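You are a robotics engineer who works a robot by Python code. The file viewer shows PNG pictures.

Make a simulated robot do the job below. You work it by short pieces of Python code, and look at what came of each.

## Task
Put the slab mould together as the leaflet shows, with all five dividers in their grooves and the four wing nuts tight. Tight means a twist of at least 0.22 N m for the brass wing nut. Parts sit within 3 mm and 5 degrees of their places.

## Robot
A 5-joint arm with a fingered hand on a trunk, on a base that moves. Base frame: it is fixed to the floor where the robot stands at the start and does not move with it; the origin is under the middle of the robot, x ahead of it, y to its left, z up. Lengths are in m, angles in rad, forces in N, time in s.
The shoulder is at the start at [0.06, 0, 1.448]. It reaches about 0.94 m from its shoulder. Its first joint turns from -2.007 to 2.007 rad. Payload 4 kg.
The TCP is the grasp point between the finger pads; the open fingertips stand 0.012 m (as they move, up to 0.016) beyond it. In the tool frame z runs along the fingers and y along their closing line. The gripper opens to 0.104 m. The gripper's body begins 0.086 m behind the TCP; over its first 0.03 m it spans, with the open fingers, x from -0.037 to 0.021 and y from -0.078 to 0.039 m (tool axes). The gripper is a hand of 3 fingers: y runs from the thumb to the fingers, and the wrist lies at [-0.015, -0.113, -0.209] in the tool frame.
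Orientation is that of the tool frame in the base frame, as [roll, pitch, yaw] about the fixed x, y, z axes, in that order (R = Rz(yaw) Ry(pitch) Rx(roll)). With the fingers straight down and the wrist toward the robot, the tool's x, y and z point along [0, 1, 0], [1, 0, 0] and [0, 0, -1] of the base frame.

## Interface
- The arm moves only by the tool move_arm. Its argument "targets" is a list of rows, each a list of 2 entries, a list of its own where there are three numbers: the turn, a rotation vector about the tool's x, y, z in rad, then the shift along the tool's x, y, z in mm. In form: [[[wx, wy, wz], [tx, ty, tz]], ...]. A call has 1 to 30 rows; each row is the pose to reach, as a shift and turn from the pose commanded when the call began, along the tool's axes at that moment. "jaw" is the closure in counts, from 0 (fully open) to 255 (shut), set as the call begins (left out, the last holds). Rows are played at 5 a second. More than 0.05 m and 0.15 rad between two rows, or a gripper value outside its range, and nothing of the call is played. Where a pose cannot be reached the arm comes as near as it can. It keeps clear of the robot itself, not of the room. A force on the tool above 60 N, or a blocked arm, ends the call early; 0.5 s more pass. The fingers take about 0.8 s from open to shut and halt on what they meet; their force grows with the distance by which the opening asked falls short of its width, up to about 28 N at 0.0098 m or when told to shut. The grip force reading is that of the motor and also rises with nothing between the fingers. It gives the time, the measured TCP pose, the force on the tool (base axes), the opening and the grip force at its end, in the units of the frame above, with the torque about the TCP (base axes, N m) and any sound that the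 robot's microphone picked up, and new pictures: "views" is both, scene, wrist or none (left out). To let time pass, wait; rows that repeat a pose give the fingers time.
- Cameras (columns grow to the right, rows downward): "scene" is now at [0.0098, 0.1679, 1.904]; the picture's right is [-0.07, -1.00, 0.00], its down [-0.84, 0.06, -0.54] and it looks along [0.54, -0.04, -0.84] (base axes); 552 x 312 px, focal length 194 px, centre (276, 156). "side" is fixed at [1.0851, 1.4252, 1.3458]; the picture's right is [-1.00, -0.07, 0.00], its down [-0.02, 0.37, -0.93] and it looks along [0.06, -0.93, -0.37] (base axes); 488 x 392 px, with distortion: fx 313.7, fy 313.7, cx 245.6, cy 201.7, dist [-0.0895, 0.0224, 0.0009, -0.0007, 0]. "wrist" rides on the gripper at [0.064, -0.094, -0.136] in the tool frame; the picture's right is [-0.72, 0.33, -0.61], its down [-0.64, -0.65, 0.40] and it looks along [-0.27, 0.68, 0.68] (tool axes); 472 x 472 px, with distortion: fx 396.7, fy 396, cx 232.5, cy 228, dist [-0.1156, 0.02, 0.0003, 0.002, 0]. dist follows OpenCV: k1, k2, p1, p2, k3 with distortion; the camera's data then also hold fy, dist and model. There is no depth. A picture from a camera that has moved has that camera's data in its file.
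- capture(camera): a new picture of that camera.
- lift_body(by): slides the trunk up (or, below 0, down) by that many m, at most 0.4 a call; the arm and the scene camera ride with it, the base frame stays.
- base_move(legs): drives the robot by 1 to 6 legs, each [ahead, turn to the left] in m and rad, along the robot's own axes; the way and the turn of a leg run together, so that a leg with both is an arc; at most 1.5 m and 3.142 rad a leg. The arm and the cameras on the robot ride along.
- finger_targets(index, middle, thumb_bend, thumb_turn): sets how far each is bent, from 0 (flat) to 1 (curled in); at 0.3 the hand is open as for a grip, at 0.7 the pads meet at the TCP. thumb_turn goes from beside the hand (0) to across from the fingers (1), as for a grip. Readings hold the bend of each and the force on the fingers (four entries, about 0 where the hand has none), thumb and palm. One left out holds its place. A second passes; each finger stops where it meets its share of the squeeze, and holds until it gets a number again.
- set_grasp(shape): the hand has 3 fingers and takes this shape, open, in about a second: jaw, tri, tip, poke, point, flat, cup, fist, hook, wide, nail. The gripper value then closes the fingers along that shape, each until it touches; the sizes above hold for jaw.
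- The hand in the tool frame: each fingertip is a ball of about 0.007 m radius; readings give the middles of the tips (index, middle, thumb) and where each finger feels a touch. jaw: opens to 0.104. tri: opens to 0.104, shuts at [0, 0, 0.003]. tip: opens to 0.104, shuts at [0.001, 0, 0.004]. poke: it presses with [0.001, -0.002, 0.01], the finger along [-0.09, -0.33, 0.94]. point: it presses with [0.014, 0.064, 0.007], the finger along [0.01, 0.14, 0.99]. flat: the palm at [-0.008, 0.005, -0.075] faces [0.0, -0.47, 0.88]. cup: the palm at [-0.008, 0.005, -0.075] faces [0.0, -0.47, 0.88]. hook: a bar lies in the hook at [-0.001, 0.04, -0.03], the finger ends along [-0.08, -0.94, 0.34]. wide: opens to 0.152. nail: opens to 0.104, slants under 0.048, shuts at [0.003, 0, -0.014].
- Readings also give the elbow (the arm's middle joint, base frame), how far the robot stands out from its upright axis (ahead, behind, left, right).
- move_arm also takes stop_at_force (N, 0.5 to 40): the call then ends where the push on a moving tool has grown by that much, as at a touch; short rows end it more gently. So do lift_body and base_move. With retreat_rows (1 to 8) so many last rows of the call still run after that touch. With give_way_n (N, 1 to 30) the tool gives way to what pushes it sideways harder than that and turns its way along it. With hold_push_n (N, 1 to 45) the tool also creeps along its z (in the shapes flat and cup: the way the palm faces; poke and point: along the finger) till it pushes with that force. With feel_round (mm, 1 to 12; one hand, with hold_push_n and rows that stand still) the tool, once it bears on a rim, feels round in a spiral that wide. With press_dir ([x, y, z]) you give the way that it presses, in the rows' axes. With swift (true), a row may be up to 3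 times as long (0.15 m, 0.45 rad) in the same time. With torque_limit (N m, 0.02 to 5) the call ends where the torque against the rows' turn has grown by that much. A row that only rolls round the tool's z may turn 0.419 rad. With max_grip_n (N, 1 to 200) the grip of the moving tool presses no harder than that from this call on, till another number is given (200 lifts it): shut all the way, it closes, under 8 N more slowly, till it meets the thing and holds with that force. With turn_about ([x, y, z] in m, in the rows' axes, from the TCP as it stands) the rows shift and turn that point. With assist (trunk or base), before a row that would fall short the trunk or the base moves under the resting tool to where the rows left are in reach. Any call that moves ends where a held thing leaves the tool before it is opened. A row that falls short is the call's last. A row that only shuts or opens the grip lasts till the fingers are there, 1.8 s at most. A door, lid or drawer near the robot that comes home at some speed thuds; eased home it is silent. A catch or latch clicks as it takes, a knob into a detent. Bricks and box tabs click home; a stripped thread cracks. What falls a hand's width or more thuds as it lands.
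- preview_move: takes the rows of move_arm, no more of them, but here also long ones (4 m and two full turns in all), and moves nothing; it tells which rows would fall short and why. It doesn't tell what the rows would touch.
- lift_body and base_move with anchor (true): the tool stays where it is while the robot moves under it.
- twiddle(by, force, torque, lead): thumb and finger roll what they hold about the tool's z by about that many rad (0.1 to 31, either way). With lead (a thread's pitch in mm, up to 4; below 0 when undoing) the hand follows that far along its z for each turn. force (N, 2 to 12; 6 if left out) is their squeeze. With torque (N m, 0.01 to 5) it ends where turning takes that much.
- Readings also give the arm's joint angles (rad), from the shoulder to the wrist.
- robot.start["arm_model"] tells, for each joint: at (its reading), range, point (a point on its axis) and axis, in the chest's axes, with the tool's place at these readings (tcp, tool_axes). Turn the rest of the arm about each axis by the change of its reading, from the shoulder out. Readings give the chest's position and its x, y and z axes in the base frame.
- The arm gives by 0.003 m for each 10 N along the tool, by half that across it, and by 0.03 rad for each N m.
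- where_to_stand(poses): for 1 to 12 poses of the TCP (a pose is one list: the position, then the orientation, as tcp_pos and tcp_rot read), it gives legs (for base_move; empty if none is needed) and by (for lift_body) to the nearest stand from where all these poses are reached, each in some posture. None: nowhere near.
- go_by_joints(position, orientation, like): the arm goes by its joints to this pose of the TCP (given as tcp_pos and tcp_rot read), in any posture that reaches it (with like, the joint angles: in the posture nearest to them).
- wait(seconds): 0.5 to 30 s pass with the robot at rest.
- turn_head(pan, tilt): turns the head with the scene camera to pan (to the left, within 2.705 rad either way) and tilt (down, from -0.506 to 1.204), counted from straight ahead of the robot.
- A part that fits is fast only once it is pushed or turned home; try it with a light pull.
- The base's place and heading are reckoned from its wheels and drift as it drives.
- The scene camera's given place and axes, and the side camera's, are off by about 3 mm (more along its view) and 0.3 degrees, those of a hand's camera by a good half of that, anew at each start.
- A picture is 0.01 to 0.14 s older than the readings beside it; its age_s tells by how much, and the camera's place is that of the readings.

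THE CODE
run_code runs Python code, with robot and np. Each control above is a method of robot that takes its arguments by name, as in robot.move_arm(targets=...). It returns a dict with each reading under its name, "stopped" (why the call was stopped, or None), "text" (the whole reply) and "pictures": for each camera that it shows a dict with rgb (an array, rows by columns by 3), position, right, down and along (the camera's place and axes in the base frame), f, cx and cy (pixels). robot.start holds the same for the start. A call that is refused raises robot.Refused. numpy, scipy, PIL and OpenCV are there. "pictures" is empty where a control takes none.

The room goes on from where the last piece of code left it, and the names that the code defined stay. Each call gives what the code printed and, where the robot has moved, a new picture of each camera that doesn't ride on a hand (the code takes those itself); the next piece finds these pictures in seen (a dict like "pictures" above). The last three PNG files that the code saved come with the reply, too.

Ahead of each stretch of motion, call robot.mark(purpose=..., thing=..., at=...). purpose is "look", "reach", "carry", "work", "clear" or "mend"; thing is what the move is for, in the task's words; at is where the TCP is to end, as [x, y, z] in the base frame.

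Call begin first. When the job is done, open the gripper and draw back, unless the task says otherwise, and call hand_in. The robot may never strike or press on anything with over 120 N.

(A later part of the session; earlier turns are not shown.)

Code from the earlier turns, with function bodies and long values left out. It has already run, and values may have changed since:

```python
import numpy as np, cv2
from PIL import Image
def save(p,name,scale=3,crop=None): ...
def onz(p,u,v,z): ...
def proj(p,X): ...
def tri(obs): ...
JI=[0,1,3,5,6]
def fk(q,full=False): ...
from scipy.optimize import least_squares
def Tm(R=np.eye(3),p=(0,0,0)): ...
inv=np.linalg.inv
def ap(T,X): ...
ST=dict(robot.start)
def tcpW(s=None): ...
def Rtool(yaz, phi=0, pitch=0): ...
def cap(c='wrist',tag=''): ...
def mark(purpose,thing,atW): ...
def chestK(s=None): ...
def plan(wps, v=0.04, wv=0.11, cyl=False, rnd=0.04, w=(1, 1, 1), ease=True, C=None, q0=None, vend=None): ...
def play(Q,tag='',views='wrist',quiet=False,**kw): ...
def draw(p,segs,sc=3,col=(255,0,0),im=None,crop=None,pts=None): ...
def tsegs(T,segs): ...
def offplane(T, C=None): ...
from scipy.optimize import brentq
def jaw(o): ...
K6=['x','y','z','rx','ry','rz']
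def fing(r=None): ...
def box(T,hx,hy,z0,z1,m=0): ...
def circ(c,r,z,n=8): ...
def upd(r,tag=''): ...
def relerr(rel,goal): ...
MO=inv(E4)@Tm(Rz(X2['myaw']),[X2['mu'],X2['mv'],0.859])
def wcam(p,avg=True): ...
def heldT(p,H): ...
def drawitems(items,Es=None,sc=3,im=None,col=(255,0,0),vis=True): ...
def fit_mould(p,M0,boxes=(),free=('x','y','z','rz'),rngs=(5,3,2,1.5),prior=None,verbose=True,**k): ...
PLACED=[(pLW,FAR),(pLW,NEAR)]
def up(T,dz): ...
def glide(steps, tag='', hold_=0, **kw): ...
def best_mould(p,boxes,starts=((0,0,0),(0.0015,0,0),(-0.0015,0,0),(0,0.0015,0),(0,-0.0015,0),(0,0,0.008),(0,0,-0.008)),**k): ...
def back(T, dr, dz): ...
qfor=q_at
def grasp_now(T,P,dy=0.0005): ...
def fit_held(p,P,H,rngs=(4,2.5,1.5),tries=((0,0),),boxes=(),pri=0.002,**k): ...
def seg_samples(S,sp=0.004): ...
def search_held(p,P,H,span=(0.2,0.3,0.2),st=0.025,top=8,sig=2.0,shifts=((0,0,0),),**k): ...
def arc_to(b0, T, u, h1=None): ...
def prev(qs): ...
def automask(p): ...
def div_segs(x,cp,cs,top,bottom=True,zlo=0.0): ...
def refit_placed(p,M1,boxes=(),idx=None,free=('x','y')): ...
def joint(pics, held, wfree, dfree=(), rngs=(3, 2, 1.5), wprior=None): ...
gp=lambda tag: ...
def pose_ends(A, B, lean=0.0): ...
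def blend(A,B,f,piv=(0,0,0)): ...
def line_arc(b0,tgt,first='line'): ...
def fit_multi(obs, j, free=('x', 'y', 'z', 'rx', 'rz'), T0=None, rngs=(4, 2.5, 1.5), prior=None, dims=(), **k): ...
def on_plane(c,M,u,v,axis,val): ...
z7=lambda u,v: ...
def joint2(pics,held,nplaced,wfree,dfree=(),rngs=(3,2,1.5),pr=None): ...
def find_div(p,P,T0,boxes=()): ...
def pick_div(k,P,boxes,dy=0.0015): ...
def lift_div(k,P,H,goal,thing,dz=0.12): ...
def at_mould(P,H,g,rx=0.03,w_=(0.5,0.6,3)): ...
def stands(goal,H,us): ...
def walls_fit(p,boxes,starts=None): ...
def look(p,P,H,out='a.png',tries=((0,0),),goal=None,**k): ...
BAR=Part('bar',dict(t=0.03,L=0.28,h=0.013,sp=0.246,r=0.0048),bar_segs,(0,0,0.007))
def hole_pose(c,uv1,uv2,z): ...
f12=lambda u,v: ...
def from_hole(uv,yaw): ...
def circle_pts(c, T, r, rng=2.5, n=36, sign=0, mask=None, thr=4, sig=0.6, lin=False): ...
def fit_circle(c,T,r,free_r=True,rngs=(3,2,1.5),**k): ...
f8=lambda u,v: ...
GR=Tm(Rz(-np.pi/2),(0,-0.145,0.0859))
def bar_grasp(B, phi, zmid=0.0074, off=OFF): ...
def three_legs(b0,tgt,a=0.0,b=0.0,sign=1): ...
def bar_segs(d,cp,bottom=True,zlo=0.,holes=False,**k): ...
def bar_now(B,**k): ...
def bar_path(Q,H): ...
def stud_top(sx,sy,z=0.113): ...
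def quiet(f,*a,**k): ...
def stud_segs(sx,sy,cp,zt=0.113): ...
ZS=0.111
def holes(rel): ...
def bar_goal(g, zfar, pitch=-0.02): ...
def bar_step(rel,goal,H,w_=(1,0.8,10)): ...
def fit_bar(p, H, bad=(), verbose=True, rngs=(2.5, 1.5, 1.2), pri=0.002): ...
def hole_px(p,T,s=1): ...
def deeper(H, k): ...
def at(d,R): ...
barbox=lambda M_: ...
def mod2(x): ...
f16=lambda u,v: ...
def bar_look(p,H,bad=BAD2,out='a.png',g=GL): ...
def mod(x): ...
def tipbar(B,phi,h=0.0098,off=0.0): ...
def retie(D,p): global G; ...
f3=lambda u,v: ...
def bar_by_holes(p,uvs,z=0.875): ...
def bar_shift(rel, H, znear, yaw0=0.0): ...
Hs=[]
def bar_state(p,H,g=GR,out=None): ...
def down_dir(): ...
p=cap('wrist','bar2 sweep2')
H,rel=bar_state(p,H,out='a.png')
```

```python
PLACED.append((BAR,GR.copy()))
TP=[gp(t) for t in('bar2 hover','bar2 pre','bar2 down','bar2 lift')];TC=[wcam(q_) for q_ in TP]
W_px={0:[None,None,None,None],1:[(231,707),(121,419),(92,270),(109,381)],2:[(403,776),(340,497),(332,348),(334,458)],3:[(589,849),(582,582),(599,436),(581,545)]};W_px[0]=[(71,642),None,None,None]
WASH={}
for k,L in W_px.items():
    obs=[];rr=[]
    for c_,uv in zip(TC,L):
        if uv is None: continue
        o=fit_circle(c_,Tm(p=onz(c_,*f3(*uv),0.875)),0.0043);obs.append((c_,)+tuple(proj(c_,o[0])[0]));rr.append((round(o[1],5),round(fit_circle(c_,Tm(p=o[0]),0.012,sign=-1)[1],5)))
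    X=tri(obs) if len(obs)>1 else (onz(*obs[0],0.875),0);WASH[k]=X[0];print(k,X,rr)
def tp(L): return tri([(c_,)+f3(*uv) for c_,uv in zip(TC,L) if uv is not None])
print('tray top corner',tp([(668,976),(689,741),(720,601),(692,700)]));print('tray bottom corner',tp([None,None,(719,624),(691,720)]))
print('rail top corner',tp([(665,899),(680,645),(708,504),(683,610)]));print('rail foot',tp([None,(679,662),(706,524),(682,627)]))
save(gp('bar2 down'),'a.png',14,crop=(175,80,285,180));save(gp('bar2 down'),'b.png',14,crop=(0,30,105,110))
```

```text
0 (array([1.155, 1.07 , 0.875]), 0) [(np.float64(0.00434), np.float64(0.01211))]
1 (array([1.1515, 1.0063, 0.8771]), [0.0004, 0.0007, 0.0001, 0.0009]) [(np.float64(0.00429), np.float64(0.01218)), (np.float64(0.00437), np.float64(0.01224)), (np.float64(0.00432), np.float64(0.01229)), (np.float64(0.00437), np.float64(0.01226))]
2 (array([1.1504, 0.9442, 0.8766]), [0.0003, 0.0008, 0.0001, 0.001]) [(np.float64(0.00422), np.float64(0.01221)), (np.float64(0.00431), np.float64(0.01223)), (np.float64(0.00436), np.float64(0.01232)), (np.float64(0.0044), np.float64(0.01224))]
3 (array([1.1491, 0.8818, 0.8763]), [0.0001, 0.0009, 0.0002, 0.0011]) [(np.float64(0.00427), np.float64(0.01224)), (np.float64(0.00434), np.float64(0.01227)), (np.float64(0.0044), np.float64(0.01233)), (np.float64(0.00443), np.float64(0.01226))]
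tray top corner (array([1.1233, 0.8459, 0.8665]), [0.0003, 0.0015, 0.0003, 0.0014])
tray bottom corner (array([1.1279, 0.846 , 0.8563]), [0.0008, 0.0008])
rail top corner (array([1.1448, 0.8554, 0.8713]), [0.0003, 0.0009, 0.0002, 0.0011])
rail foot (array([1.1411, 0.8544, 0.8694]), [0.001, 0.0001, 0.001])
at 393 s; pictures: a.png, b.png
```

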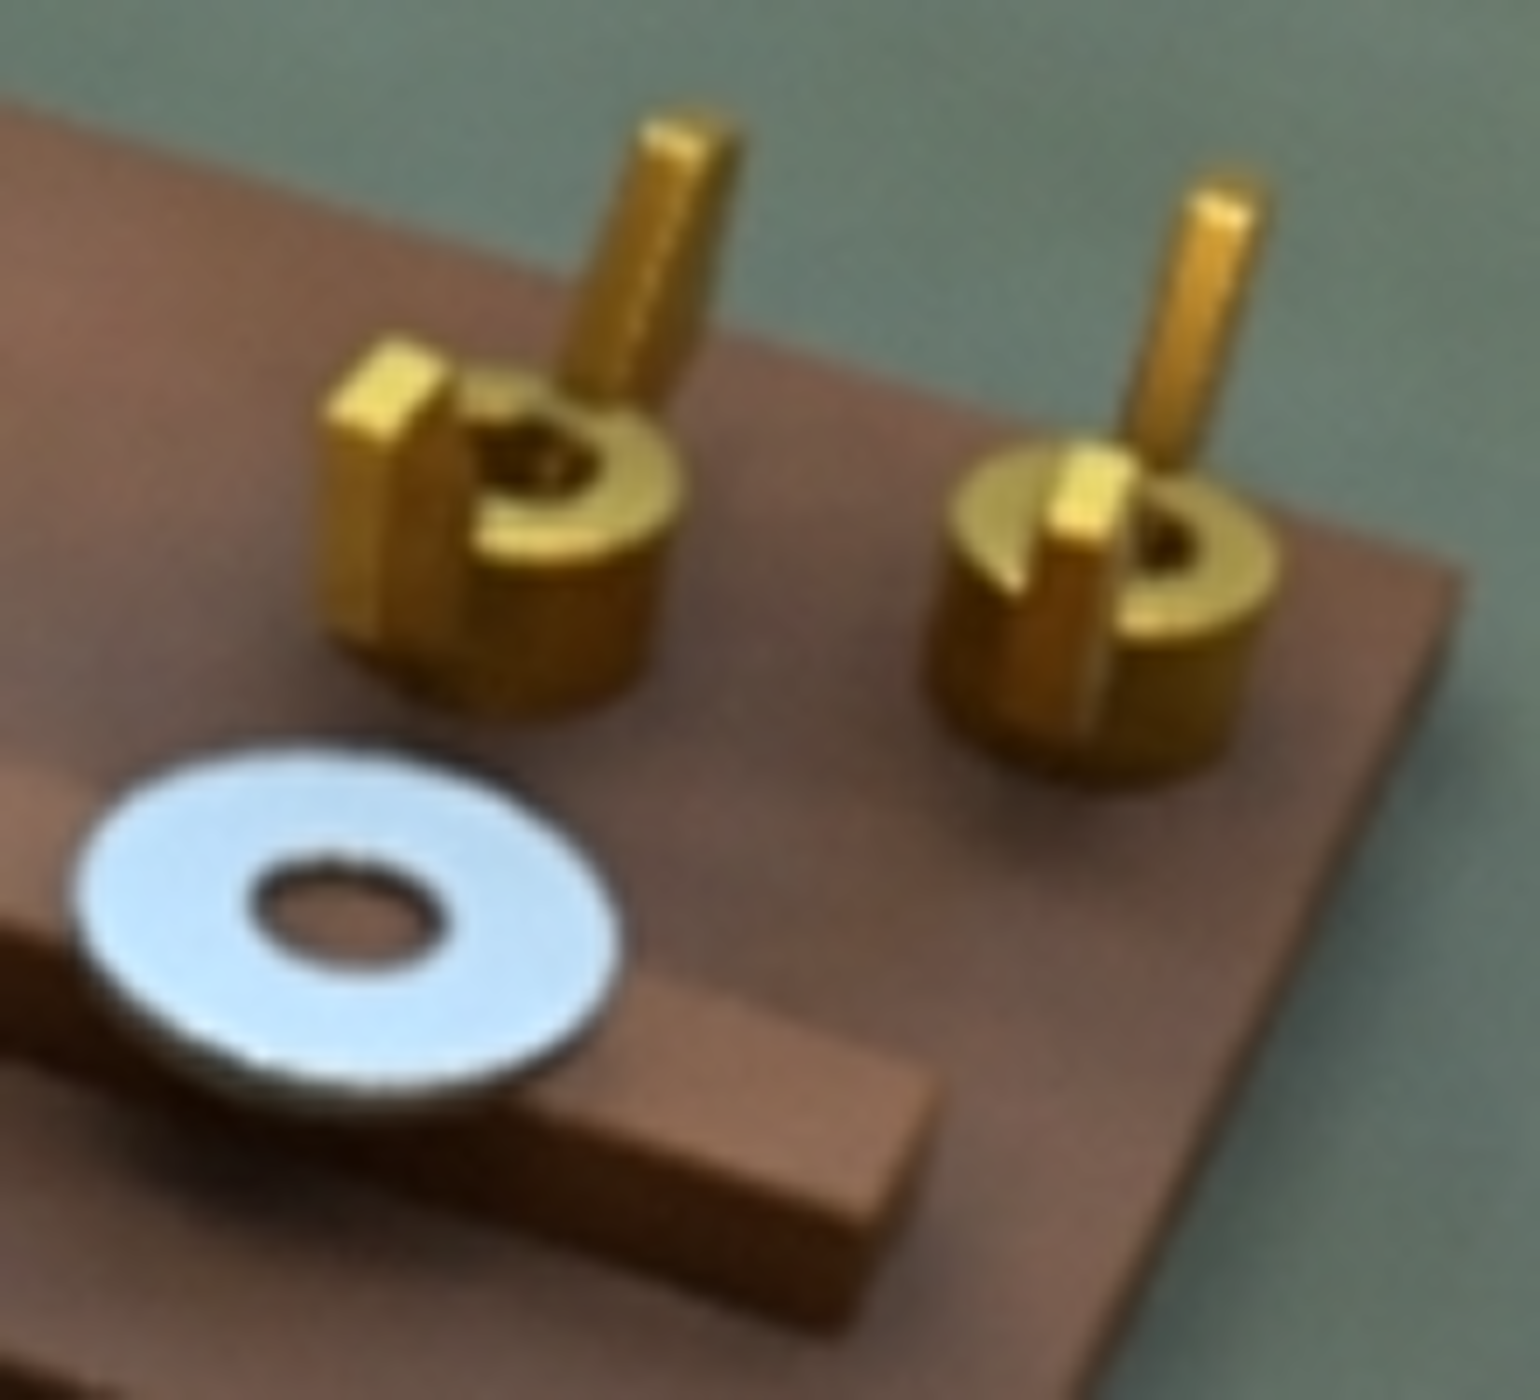

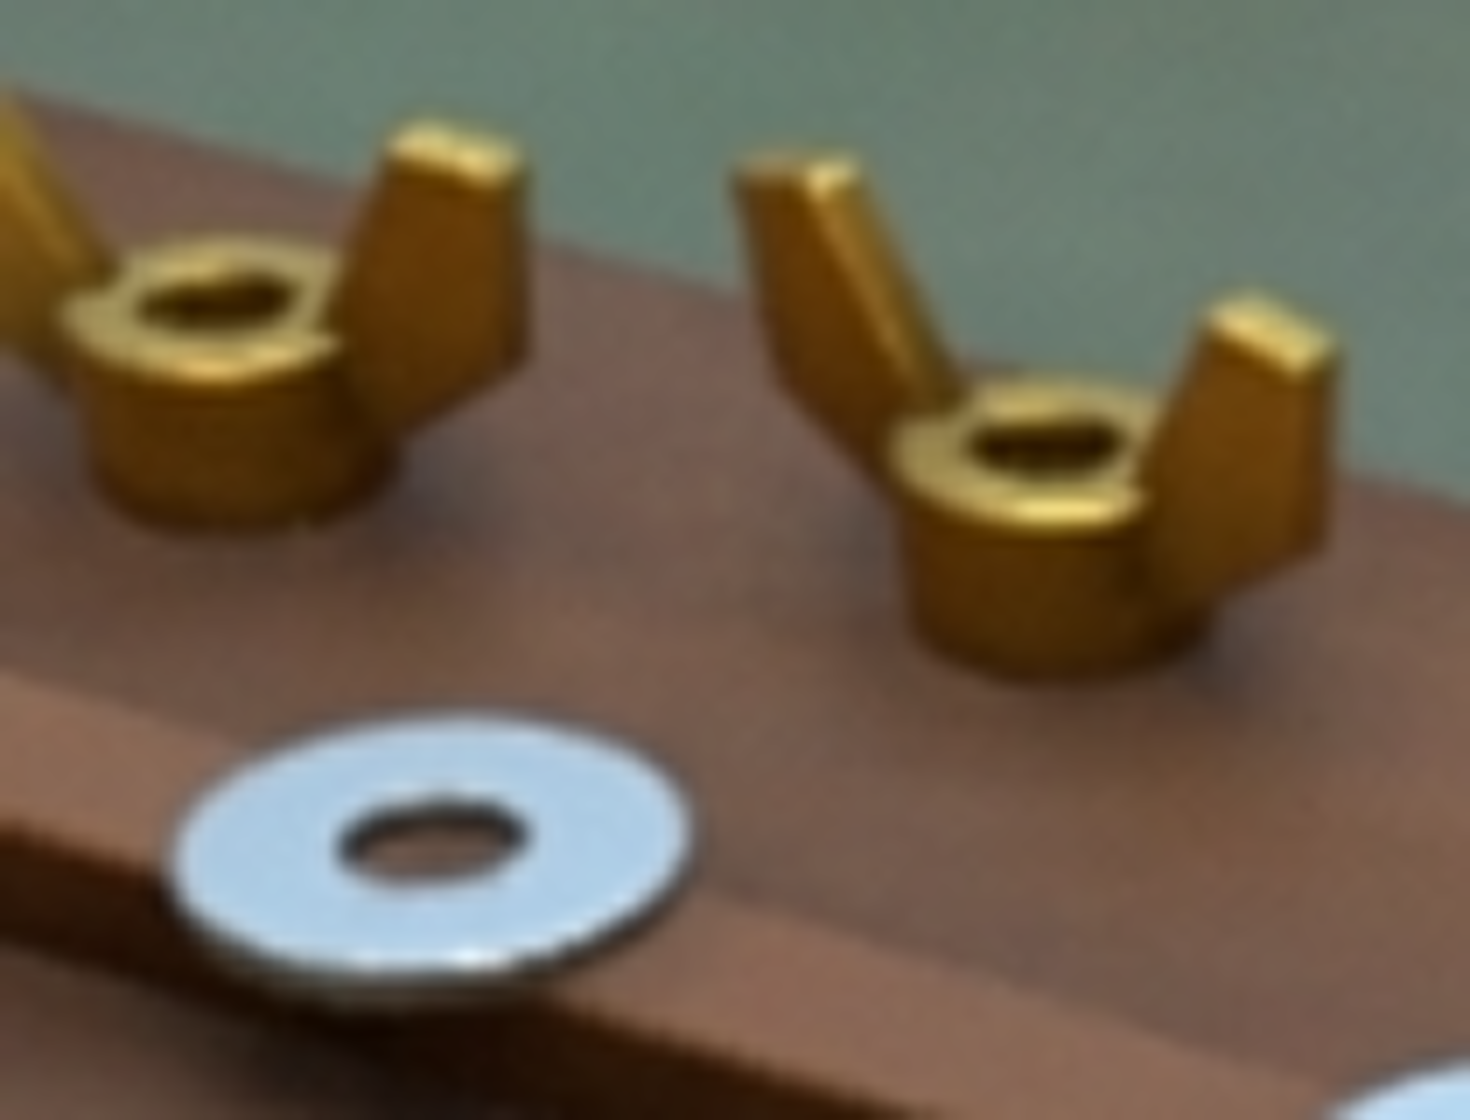

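```python
c_=TC[2];fa=lambda u,v:(175+(u+.5)/14-.5,80+(v+.5)/14-.5);fb=lambda u,v:((u+.5)/14-.5,30+(v+.5)/14-.5)
def vert(c,foot,top,z0):
    F=onz(c,*foot,z0);o=least_squares(lambda h:(proj(c,F+[0,0,h[0]])[0]-top),[0.005]);return F,o.x[0],o.fun
print('tray',vert(c_,f3(718,623),f3(721,601),0.860))
print('rail',vert(c_,fa(843,1335),fa(872,1225),0.866));print('rail width',onz(c_,*fa(872,1225),0.874)-onz(c_,*fa(942,1078),0.874))
for z in(0.874,0.875,0.876,0.877):
    o=fit_circle(c_,Tm(p=onz(c_,*f3(599,436),z)),0.012,sign=-1);print(z,o[0],o[1])
save(c_,'a.png',20,crop=(220,180,260,220))
# nut 2 (wings along v): hub and wing outline
top=fit_circle(c_,Tm(p=onz(c_,*fb(1045,450),0.876)),0.008);print('hub top',top[:3])
for zt in(0.875,0.876,0.877):
    X=onz(c_,*fb(1045,450),zt);d=(X-c_['position'])[:2];d/=np.linalg.norm(d);print(zt,'front foot px',(proj(c_,np.r_[X[:2]-0.008*d,0.866])[0]+.5-[0,30])*14-.5,'(seen about 1060,682)')
```

```text
tray (array([1.1242, 0.8451, 0.86  ]), np.float64(0.005903479736455288), array([0.806 , 0.2056]))
rail (array([1.1447, 0.855 , 0.866 ]), np.float64(0.00635944963677191), array([-0.2875, -0.0651]))
rail width [-0.0118 -0.0002  0.    ]
0.874 [1.1526 0.8827 0.874 ] 0.01241148654504005
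0.875 [1.1512 0.8823 0.875 ] 0.012327894338612673
0.876 [1.1499 0.8819 0.876 ] 0.01224430059289864
0.877 [1.1485 0.8815 0.877 ] 0.012160705942723766
hub top (array([1.2043, 1.0057, 0.876 ]), np.float64(0.008413375143596592), np.float64(8.965344722414777e-05))
0.875 front foot px [1065.3788  665.6273] (seen about 1060,682)
0.876 front foot px [1067.1113  683.683 ] (seen about 1060,682)
0.877 front foot px [1068.8661  701.9145] (seen about 1060,682)
at 393 s; pictures: a.png
```

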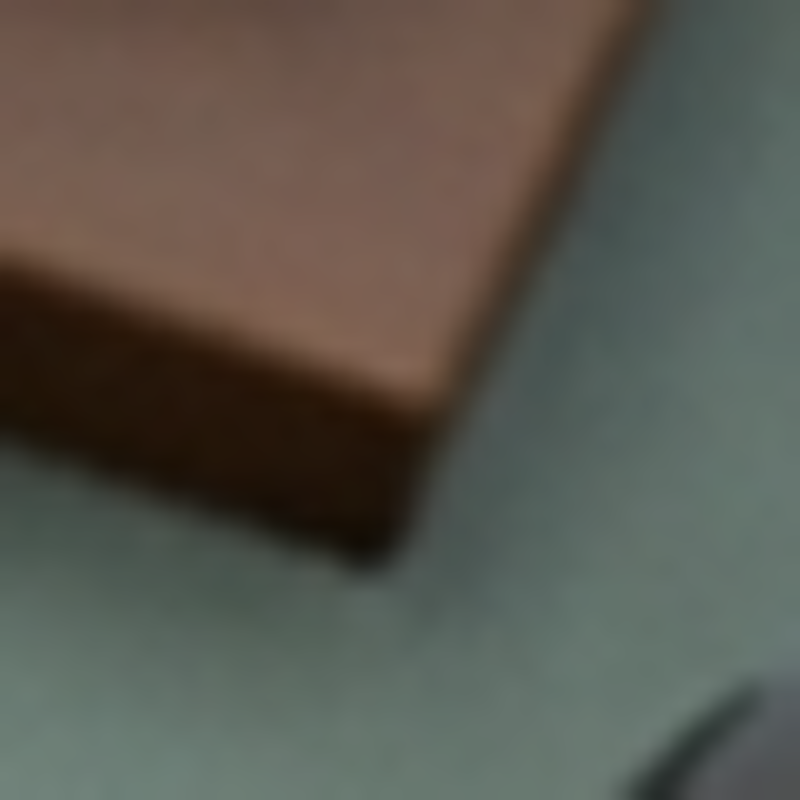

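```python
PP=np.array([0.0005,0,0.0035])
def pinch_pose(pt,phi=0.,pitch=0.,pp=PP):
    sh=ap(chestK(),[.06,0,0]);a0=np.arctan2(pt[1]-sh[1],pt[0]-sh[0])
    def T(y): R=Rtool(y,phi,pitch);return Tm(R,np.array(pt)-R@pp)
    return T(brentq(lambda y:offplane(T(y)),a0-1.2,a0+1.2))
def yaz(T): return float(np.arctan2(T[1,1],T[0,1]))
STUD={k:np.array([sx*0.123,sy*0.145,ZS]) for k,(sx,sy) in dict(NL=(-1,1),FL=(1,1),NR=(-1,-1),FR=(1,-1)).items()}
T=tcpW();mark('clear','brown bar',T[:3,3]+[0,0,0.075])
Q=plan([up(T,0.075)],v=0.035)
r=play([Q[0]]*3+Q,'bar2 clear',jaw=jaw(0.042));fing()
p=gp('bar2 clear');c=wcam(p)
M1,it2,Es2=best_mould(p,[P.box(MO@T_,0.0015) for P,T_ in PLACED[4:]],placed=PLACED[:4]);
im=draw(c,tsegs(M1@GR,BAR.segs(ap(inv(M1@GR),c['position']),holes=True)),3,im=drawitems(it2,Es2),col=(0,255,0));Image.fromarray(im).save('a.png')
for k,s in STUD.items():
    for phi in(0,0.12):
        Tq=pinch_pose(ap(MO,s),phi)
        try: print(k,phi,round(yaz(Tq),2),qfor(Tq,chestK())[JI])
        except Exception as e: print(k,phi,'far',e)
```

```text
t 395.3 stop None | tcpW [ 1.0437 -0.0157  1.0338] y [-0.0198 -0.9997  0.0125] z [ 0.5121 -0.0209 -0.8586] | F [ 0.426 -0.136  0.   ] M [-0.0151 -0.0327  0.01  ] open 0.0427 grip 0.1 | q [ 0.712  0.813  1.644 -0.141  0.771] base [ 0.586   0.5631 -0.2874] chest z 1.2484
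   >> ["joints allow a turn about the tool's z of: [0.0, 0.0]"]
bend [0.53, 0.93, 0.54, 1.0] ff [0.1, 0.0, 0.0, 0.1, 0.1, 0.0] tips [[0.0002, 0.0286, 0.0044], [-0.009, -0.0038, -0.047], [0.0002, -0.029, 0.0028]] touch None
mould: n [20, 37, 2, 0, 0] score 59 med 0.04 moved [-0.0001 -0.0013  0.0002] [0.0004 0.0016 0.0019]
NL 0 -0.79 [ 0.5006  0.498   2.514  -0.5161  0.0002]
NL 0.12 -0.96 [ 0.5186  0.5064  2.5278 -0.5479  0.1979]
FL 0 -0.5 [ 0.2096  0.7806  1.8044 -0.0891  0.0001]
FL 0.12 -0.67 [ 0.2214  0.7791  1.8233 -0.1161  0.1978]
NR 0 -1.13 [ 0.8404  0.8277  1.701  -0.0329  0.0001]
NR 0.12 -1.3 [ 0.8517  0.8253  1.721  -0.06    0.1978]
FR 0 -0.84 [0.5496 1.2223 0.8792 0.3943 0.0001]
FR 0.12 -1.0 [0.5588 1.2072 0.9204 0.3587 0.1978]
at 395 s; pictures: scene, side, a.png
```

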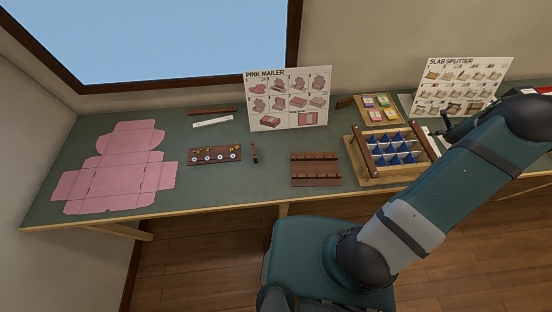

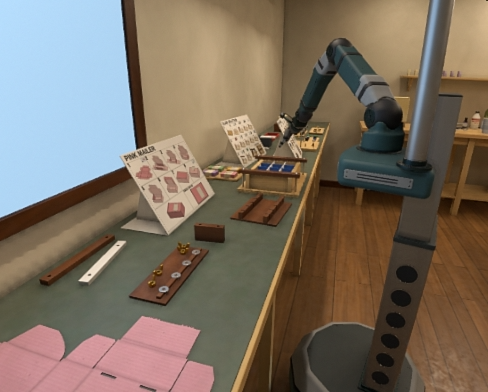

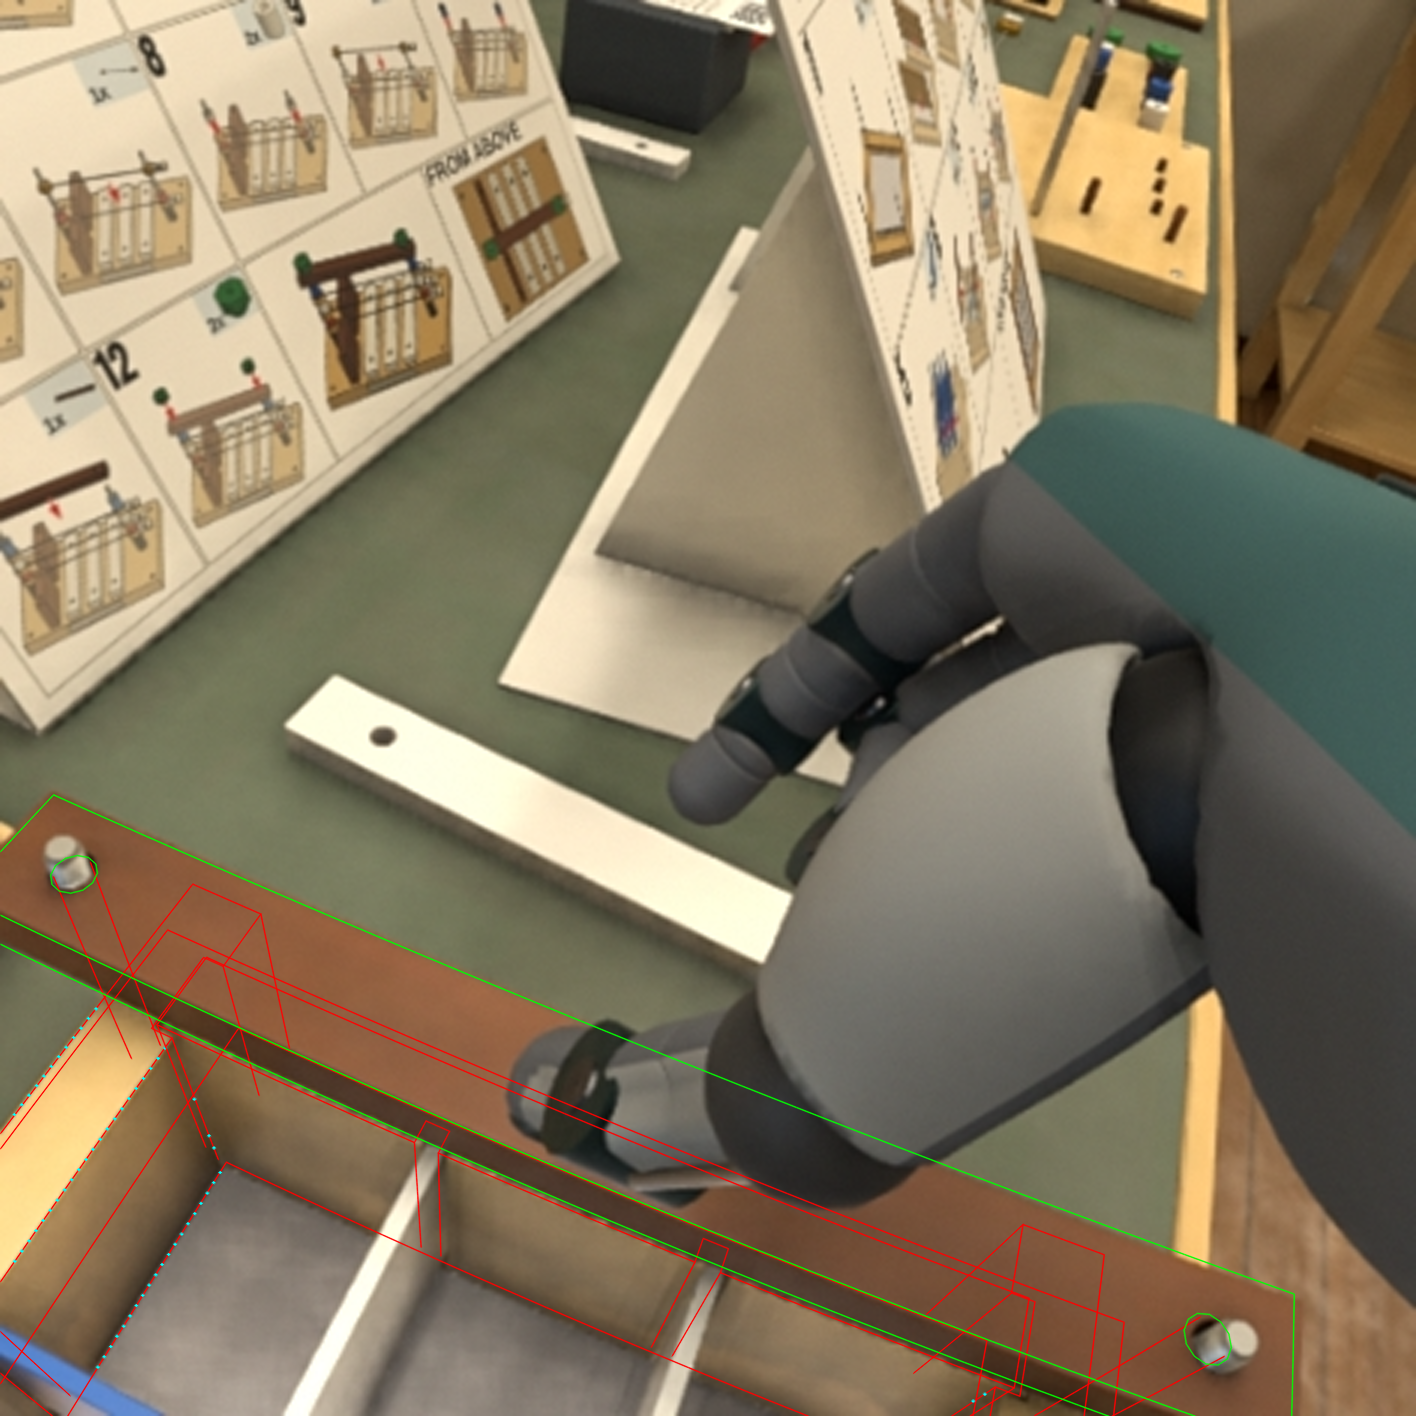

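```python
ZW=0.8748
for k in WASH: WASH[k]=np.array(WASH[k])
WASH={0:np.array([1.155,1.070,ZW]),1:np.array([1.154,1.0075,ZW]),2:np.array([1.1525,0.945,ZW]),3:np.array([1.1512,0.8823,ZW])}
def path_pts(Q): return np.array([(chestK()@fk(q))[:3,3] for q in Q])
Tg=pinch_pose(WASH[2]-[0,0,0.001],0.06);print(yaz(Tg))
mark('reach','washer',Tg[:3,3])
Tv=pinch_pose([1.13,0.45,1.03],0.25)
Q=plan([Tv,up(back(Tg,0.03,0),0.10),up(Tg,0.035)],v=0.045,rnd=0.07);print(len(Q),path_pts(Q)[::3].round(3),np.max(np.array(Q)[:,3]))
r=play(Q,'w2 hover',jaw=jaw(0.034));fing()
p=cap('wrist','w2 hover');c=wcam(p)
o=fit_circle(c,Tm(p=WASH[2]),0.012,rngs=(8,4,2),sign=-1,mask=automask(p));print(o[:3],len(o[3]))
Image.fromarray(draw(c,circ(WASH[2],0.012,ZW,24),3,pts=o[3][:,:2])).save('a.png')
```

```text
0.5562313739439334
27 [[ 1.044 -0.016  1.034]
 [ 1.06   0.075  1.034]
 [ 1.083  0.198  1.034]
 [ 1.106  0.322  1.033]
 [ 1.126  0.446  1.031]
 [ 1.129  0.574  1.019]
 [ 1.129  0.701  1.004]
 [ 1.129  0.829  0.989]
 [ 1.14   0.935  0.947]] 2.269509886170513
t 400.9 stop None | tcpW [1.1517 0.9445 0.9099] y [ 0.8483  0.5296 -0.0046] z [-0.0356  0.0484 -0.9982] | F [ 0.213 -0.068  0.5  ] M [ 0.0281  0.0145 -0.01  ] open 0.0332 grip 0.1 | q [-0.925  1.016  1.55  -0.068  0.099] base [ 0.586   0.5631 -0.2874] chest z 1.2484
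   >> ["joints allow a turn about the tool's z of: [0.0, 0.0]"]
bend [0.56, 0.93, 0.57, 1.0] ff [0.0, 0.0, 0.0, 0.0, 0.0, 0.0] tips [[-0.0007, 0.0232, 0.0039], [-0.009, -0.0038, -0.047], [-0.0001, -0.0248, 0.0031]] touch None
(array([1.1492, 0.9414, 0.8748]), np.float64(0.012161804922998865), np.float64(2.9555881170718543e-05)) 17
at 401 s; pictures: scene, side, a.png
```

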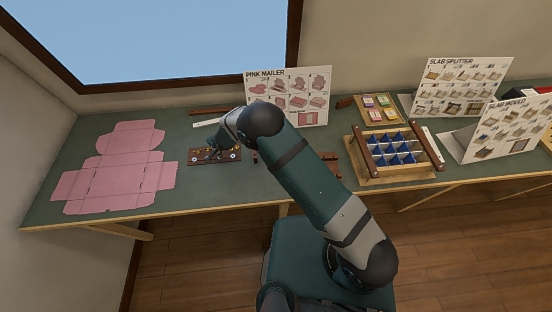

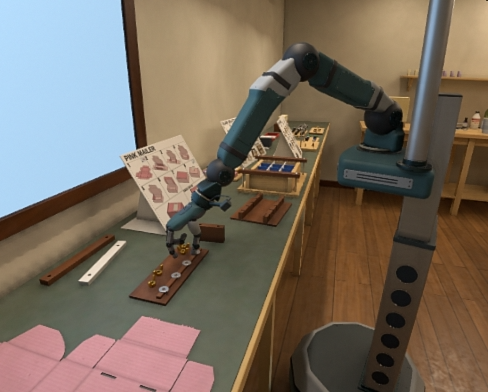

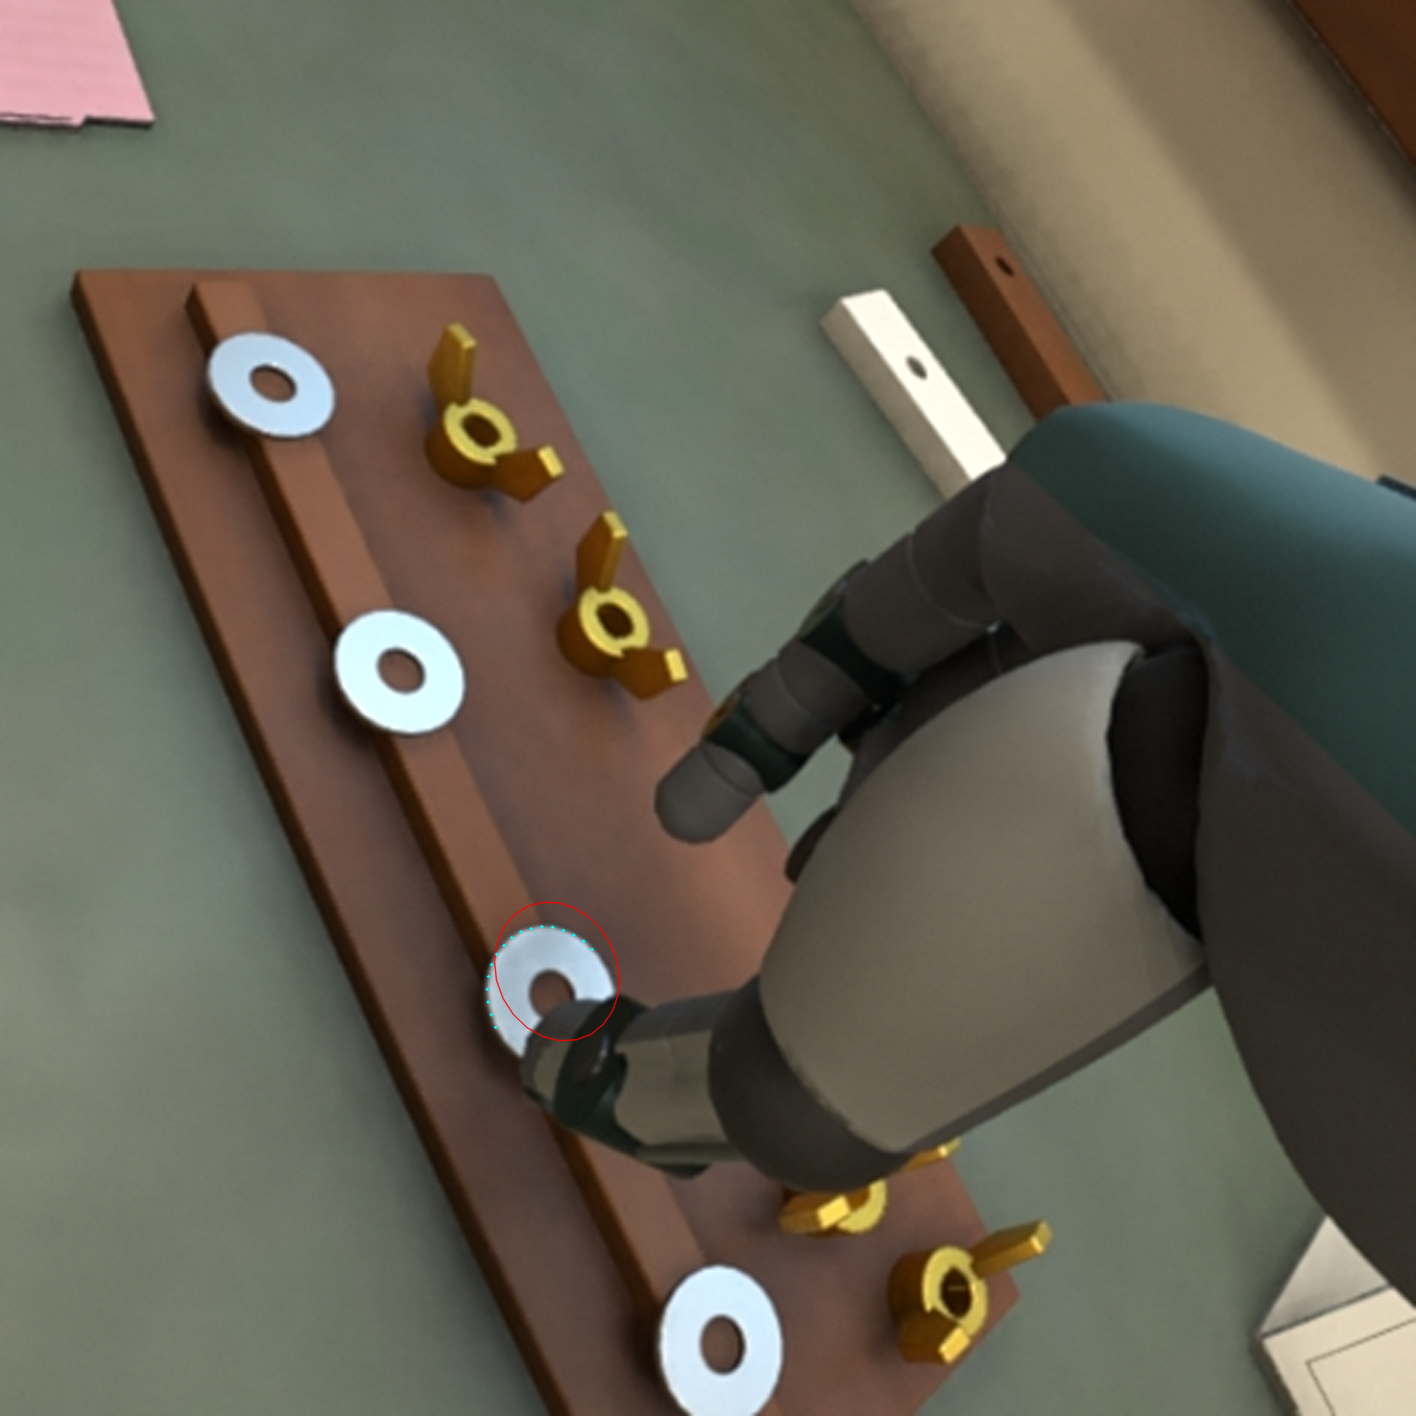

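```python
def washer_at(c,X,mask=None,rngs=(10,5,2),z=None):
    X=np.array(X,float)
    if z is not None: X[2]=z
    o=fit_circle(c,Tm(p=X),0.0121,rngs=rngs,sign=-1,mask=mask,n=60,thr=10);return o
mk=automask(p)
for z in(0.8728,0.8738,0.8748):
    L=[washer_at(c,onz(c,*f3(*uv),z),mk,rngs=(4,2)) for uv in((272,384),(400,671),(550,994),(721,1344))];X=np.array([o[0] for o in L]);print(z,np.linalg.norm(np.diff(X,axis=0),axis=1),[round(o[1],5) for o in L]);
# the same spacings in the earlier, differently placed pictures
for c_,row in zip(TC[:2],([(71,642),(231,707),(403,776),(589,849)],[(121,419),(340,497),(582,582)])):
    for z in(0.8728,0.8748):
        X2=np.array([washer_at(c_,onz(c_,*f3(*uv),z),rngs=(4,2))[0] for uv in row]);print('  ',z,np.linalg.norm(np.diff(X2,axis=0),axis=1))
print(X)
```

```text
0.8728 [0.0634 0.0636 0.0633] [np.float64(0.01223), np.float64(0.01224), np.float64(0.0123), np.float64(0.01225)]
0.8738 [0.063  0.0632 0.063 ] [np.float64(0.01216), np.float64(0.01217), np.float64(0.01223), np.float64(0.01218)]
0.8748 [0.0627 0.0629 0.0626] [np.float64(0.01209), np.float64(0.0121), np.float64(0.01216), np.float64(0.01211)]
   0.8728 [0.0631 0.0632 0.0631]
   0.8748 [0.0627 0.0627 0.0626]
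   0.8728 [0.0638 0.0638]
   0.8748 [0.0631 0.0631]
[[1.1519 1.0669 0.8748]
 [1.1505 1.0042 0.8748]
 [1.1492 0.9414 0.8748]
 [1.1477 0.8788 0.8748]]
at 401 s; pictures: none, as the robot has not moved
```

```python
for k in range(4): WASH[k]=X[k].copy()
PP=np.array([0.0,-0.0007,0.0035])
Tg=pinch_pose(np.r_[WASH[2][:2],0.8738],0.06,pp=PP);mark('reach','washer',Tg[:3,3])
Q=plan([up(Tg,0.015),Tg],v=0.014,rnd=0.01);r=play(Q,'w2 down');fing()
p=gp('w2 down');c=wcam(p);o=washer_at(c,WASH[2],automask(p),rngs=(4,2));print(o[:3],len(o[3]))
print('tips from washer',ap(tcpW(),np.array(r['fingertips']))[[0,2]]-o[0],'washer in tool',ap(inv(heldT(p,np.eye(4))),o[0]))
im=draw(c,circ(o[0],0.012,ZW,24),8,pts=o[3][:,:2]);Image.fromarray(im[230*8:390*8,140*8:300*8]).save('a.png')
```

```text
t 402.5 stop None | tcpW [1.1493 0.9414 0.8792] y [0.8502 0.5265 0.0056] z [-0.0284  0.0565 -0.998 ] | F [0.5466 0.3888 3.8   ] M [ 0.0114 -0.0083 -0.01  ] open 0.0335 grip 0.1 | q [-0.923  1.082  1.531 -0.126  0.099] base [ 0.586   0.5631 -0.2874] chest z 1.2484
   >> ['touch: [[0.0033, 0.0261, 0.0119], -, [-0.0011, -0.0273, 0.0116]]', "joints allow a turn about the tool's z of: [0.0, 0.0]"]
bend [0.56, 0.93, 0.57, 1.0] ff [2.5, 0.0, 0.0, 0.0, 1.7, 0.0] tips [[-0.0007, 0.0232, 0.0039], [-0.009, -0.0038, -0.047], [-0.0001, -0.0248, 0.0031]] touch [[0.0033, 0.0261, 0.0119], None, [-0.0011, -0.0273, 0.0116]]
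(array([1.1504, 0.942 , 0.8748]), np.float64(0.012187525720871359), np.float64(4.3112285019597865e-05)) 29
tips from washer [[ 0.0189  0.0113  0.0006]
 [-0.0222 -0.0135  0.0012]] washer in tool [-0.0011  0.0004  0.0054]
at 402 s; pictures: scene, side, a.png
```

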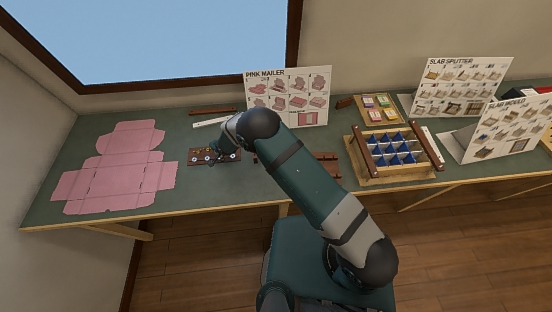

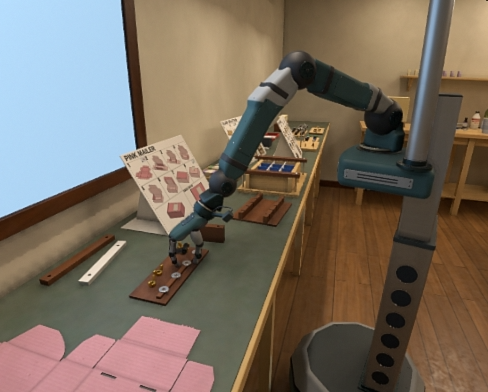

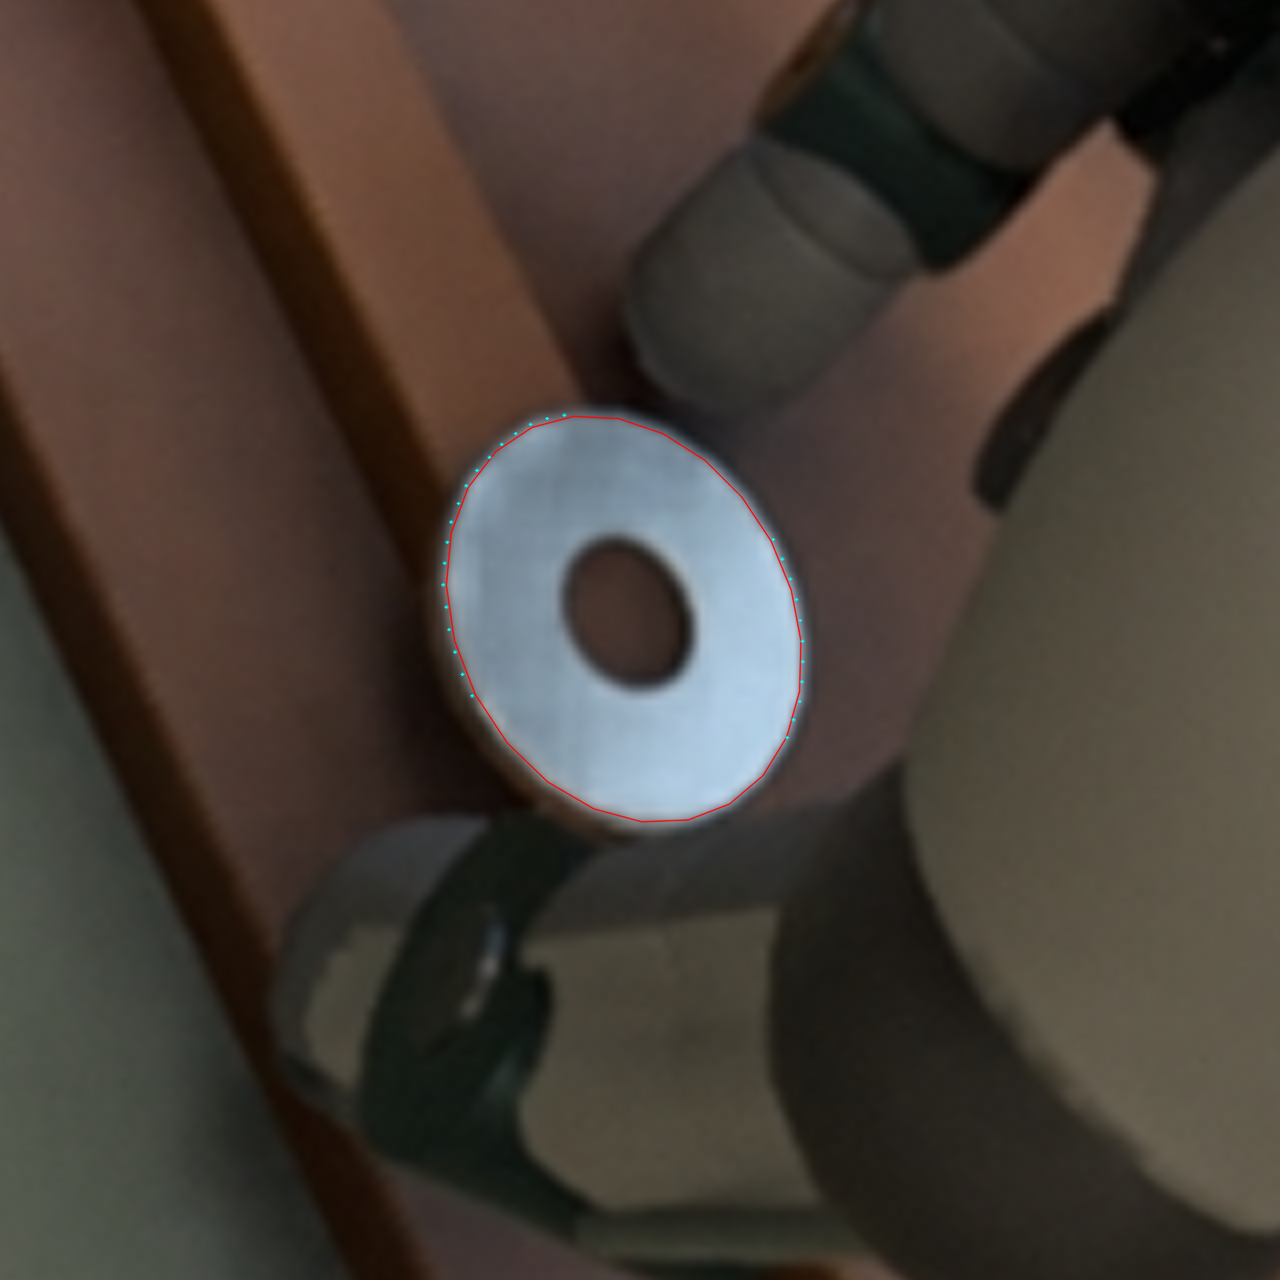

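```python
r=glide([([0,0,0.0006],1)],'w2 grip',hold_=4,jaw=255,max_grip_n=5);fing()
if r['finger forces'][4]<3: r=upd(robot.wait(seconds=0.6));fing()
p=cap('wrist','w2 grip');save(p,'a.png',8,crop=(140,230,300,390))
```

```text
t 404.0 stop None | tcpW [1.1503 0.9413 0.8792] y [0.8496 0.5275 0.0036] z [-0.0291  0.0537 -0.9981] | F [0.7353 1.1267 1.7   ] M [ 0.0373 -0.0448 -0.04  ] open 0.0167 grip 4.9 | q [-0.923  1.084  1.529 -0.12   0.099] base [ 0.586   0.5631 -0.2874] chest z 1.2484
   >> ['mean force: [0.85, 0.56, 3.23]', 'touch: [[0.003, 0.0112, 0.0074], -, [-0.0014, -0.0094, 0.0046]]', "joints allow a turn about the tool's z of: [0.0, 0.0]"]
bend [0.65, 0.96, 0.63, 1.0] ff [5.1, 0.1, 0.1, 0.0, 3.4, 0.0] tips [[0.0016, 0.0123, 0.0041], [-0.0092, -0.0035, -0.0519], [0.0011, -0.0137, 0.0023]] touch [[0.003, 0.0112, 0.0074], None, [-0.0014, -0.0094, 0.0046]]
at 404 s; pictures: scene, side, a.png
```

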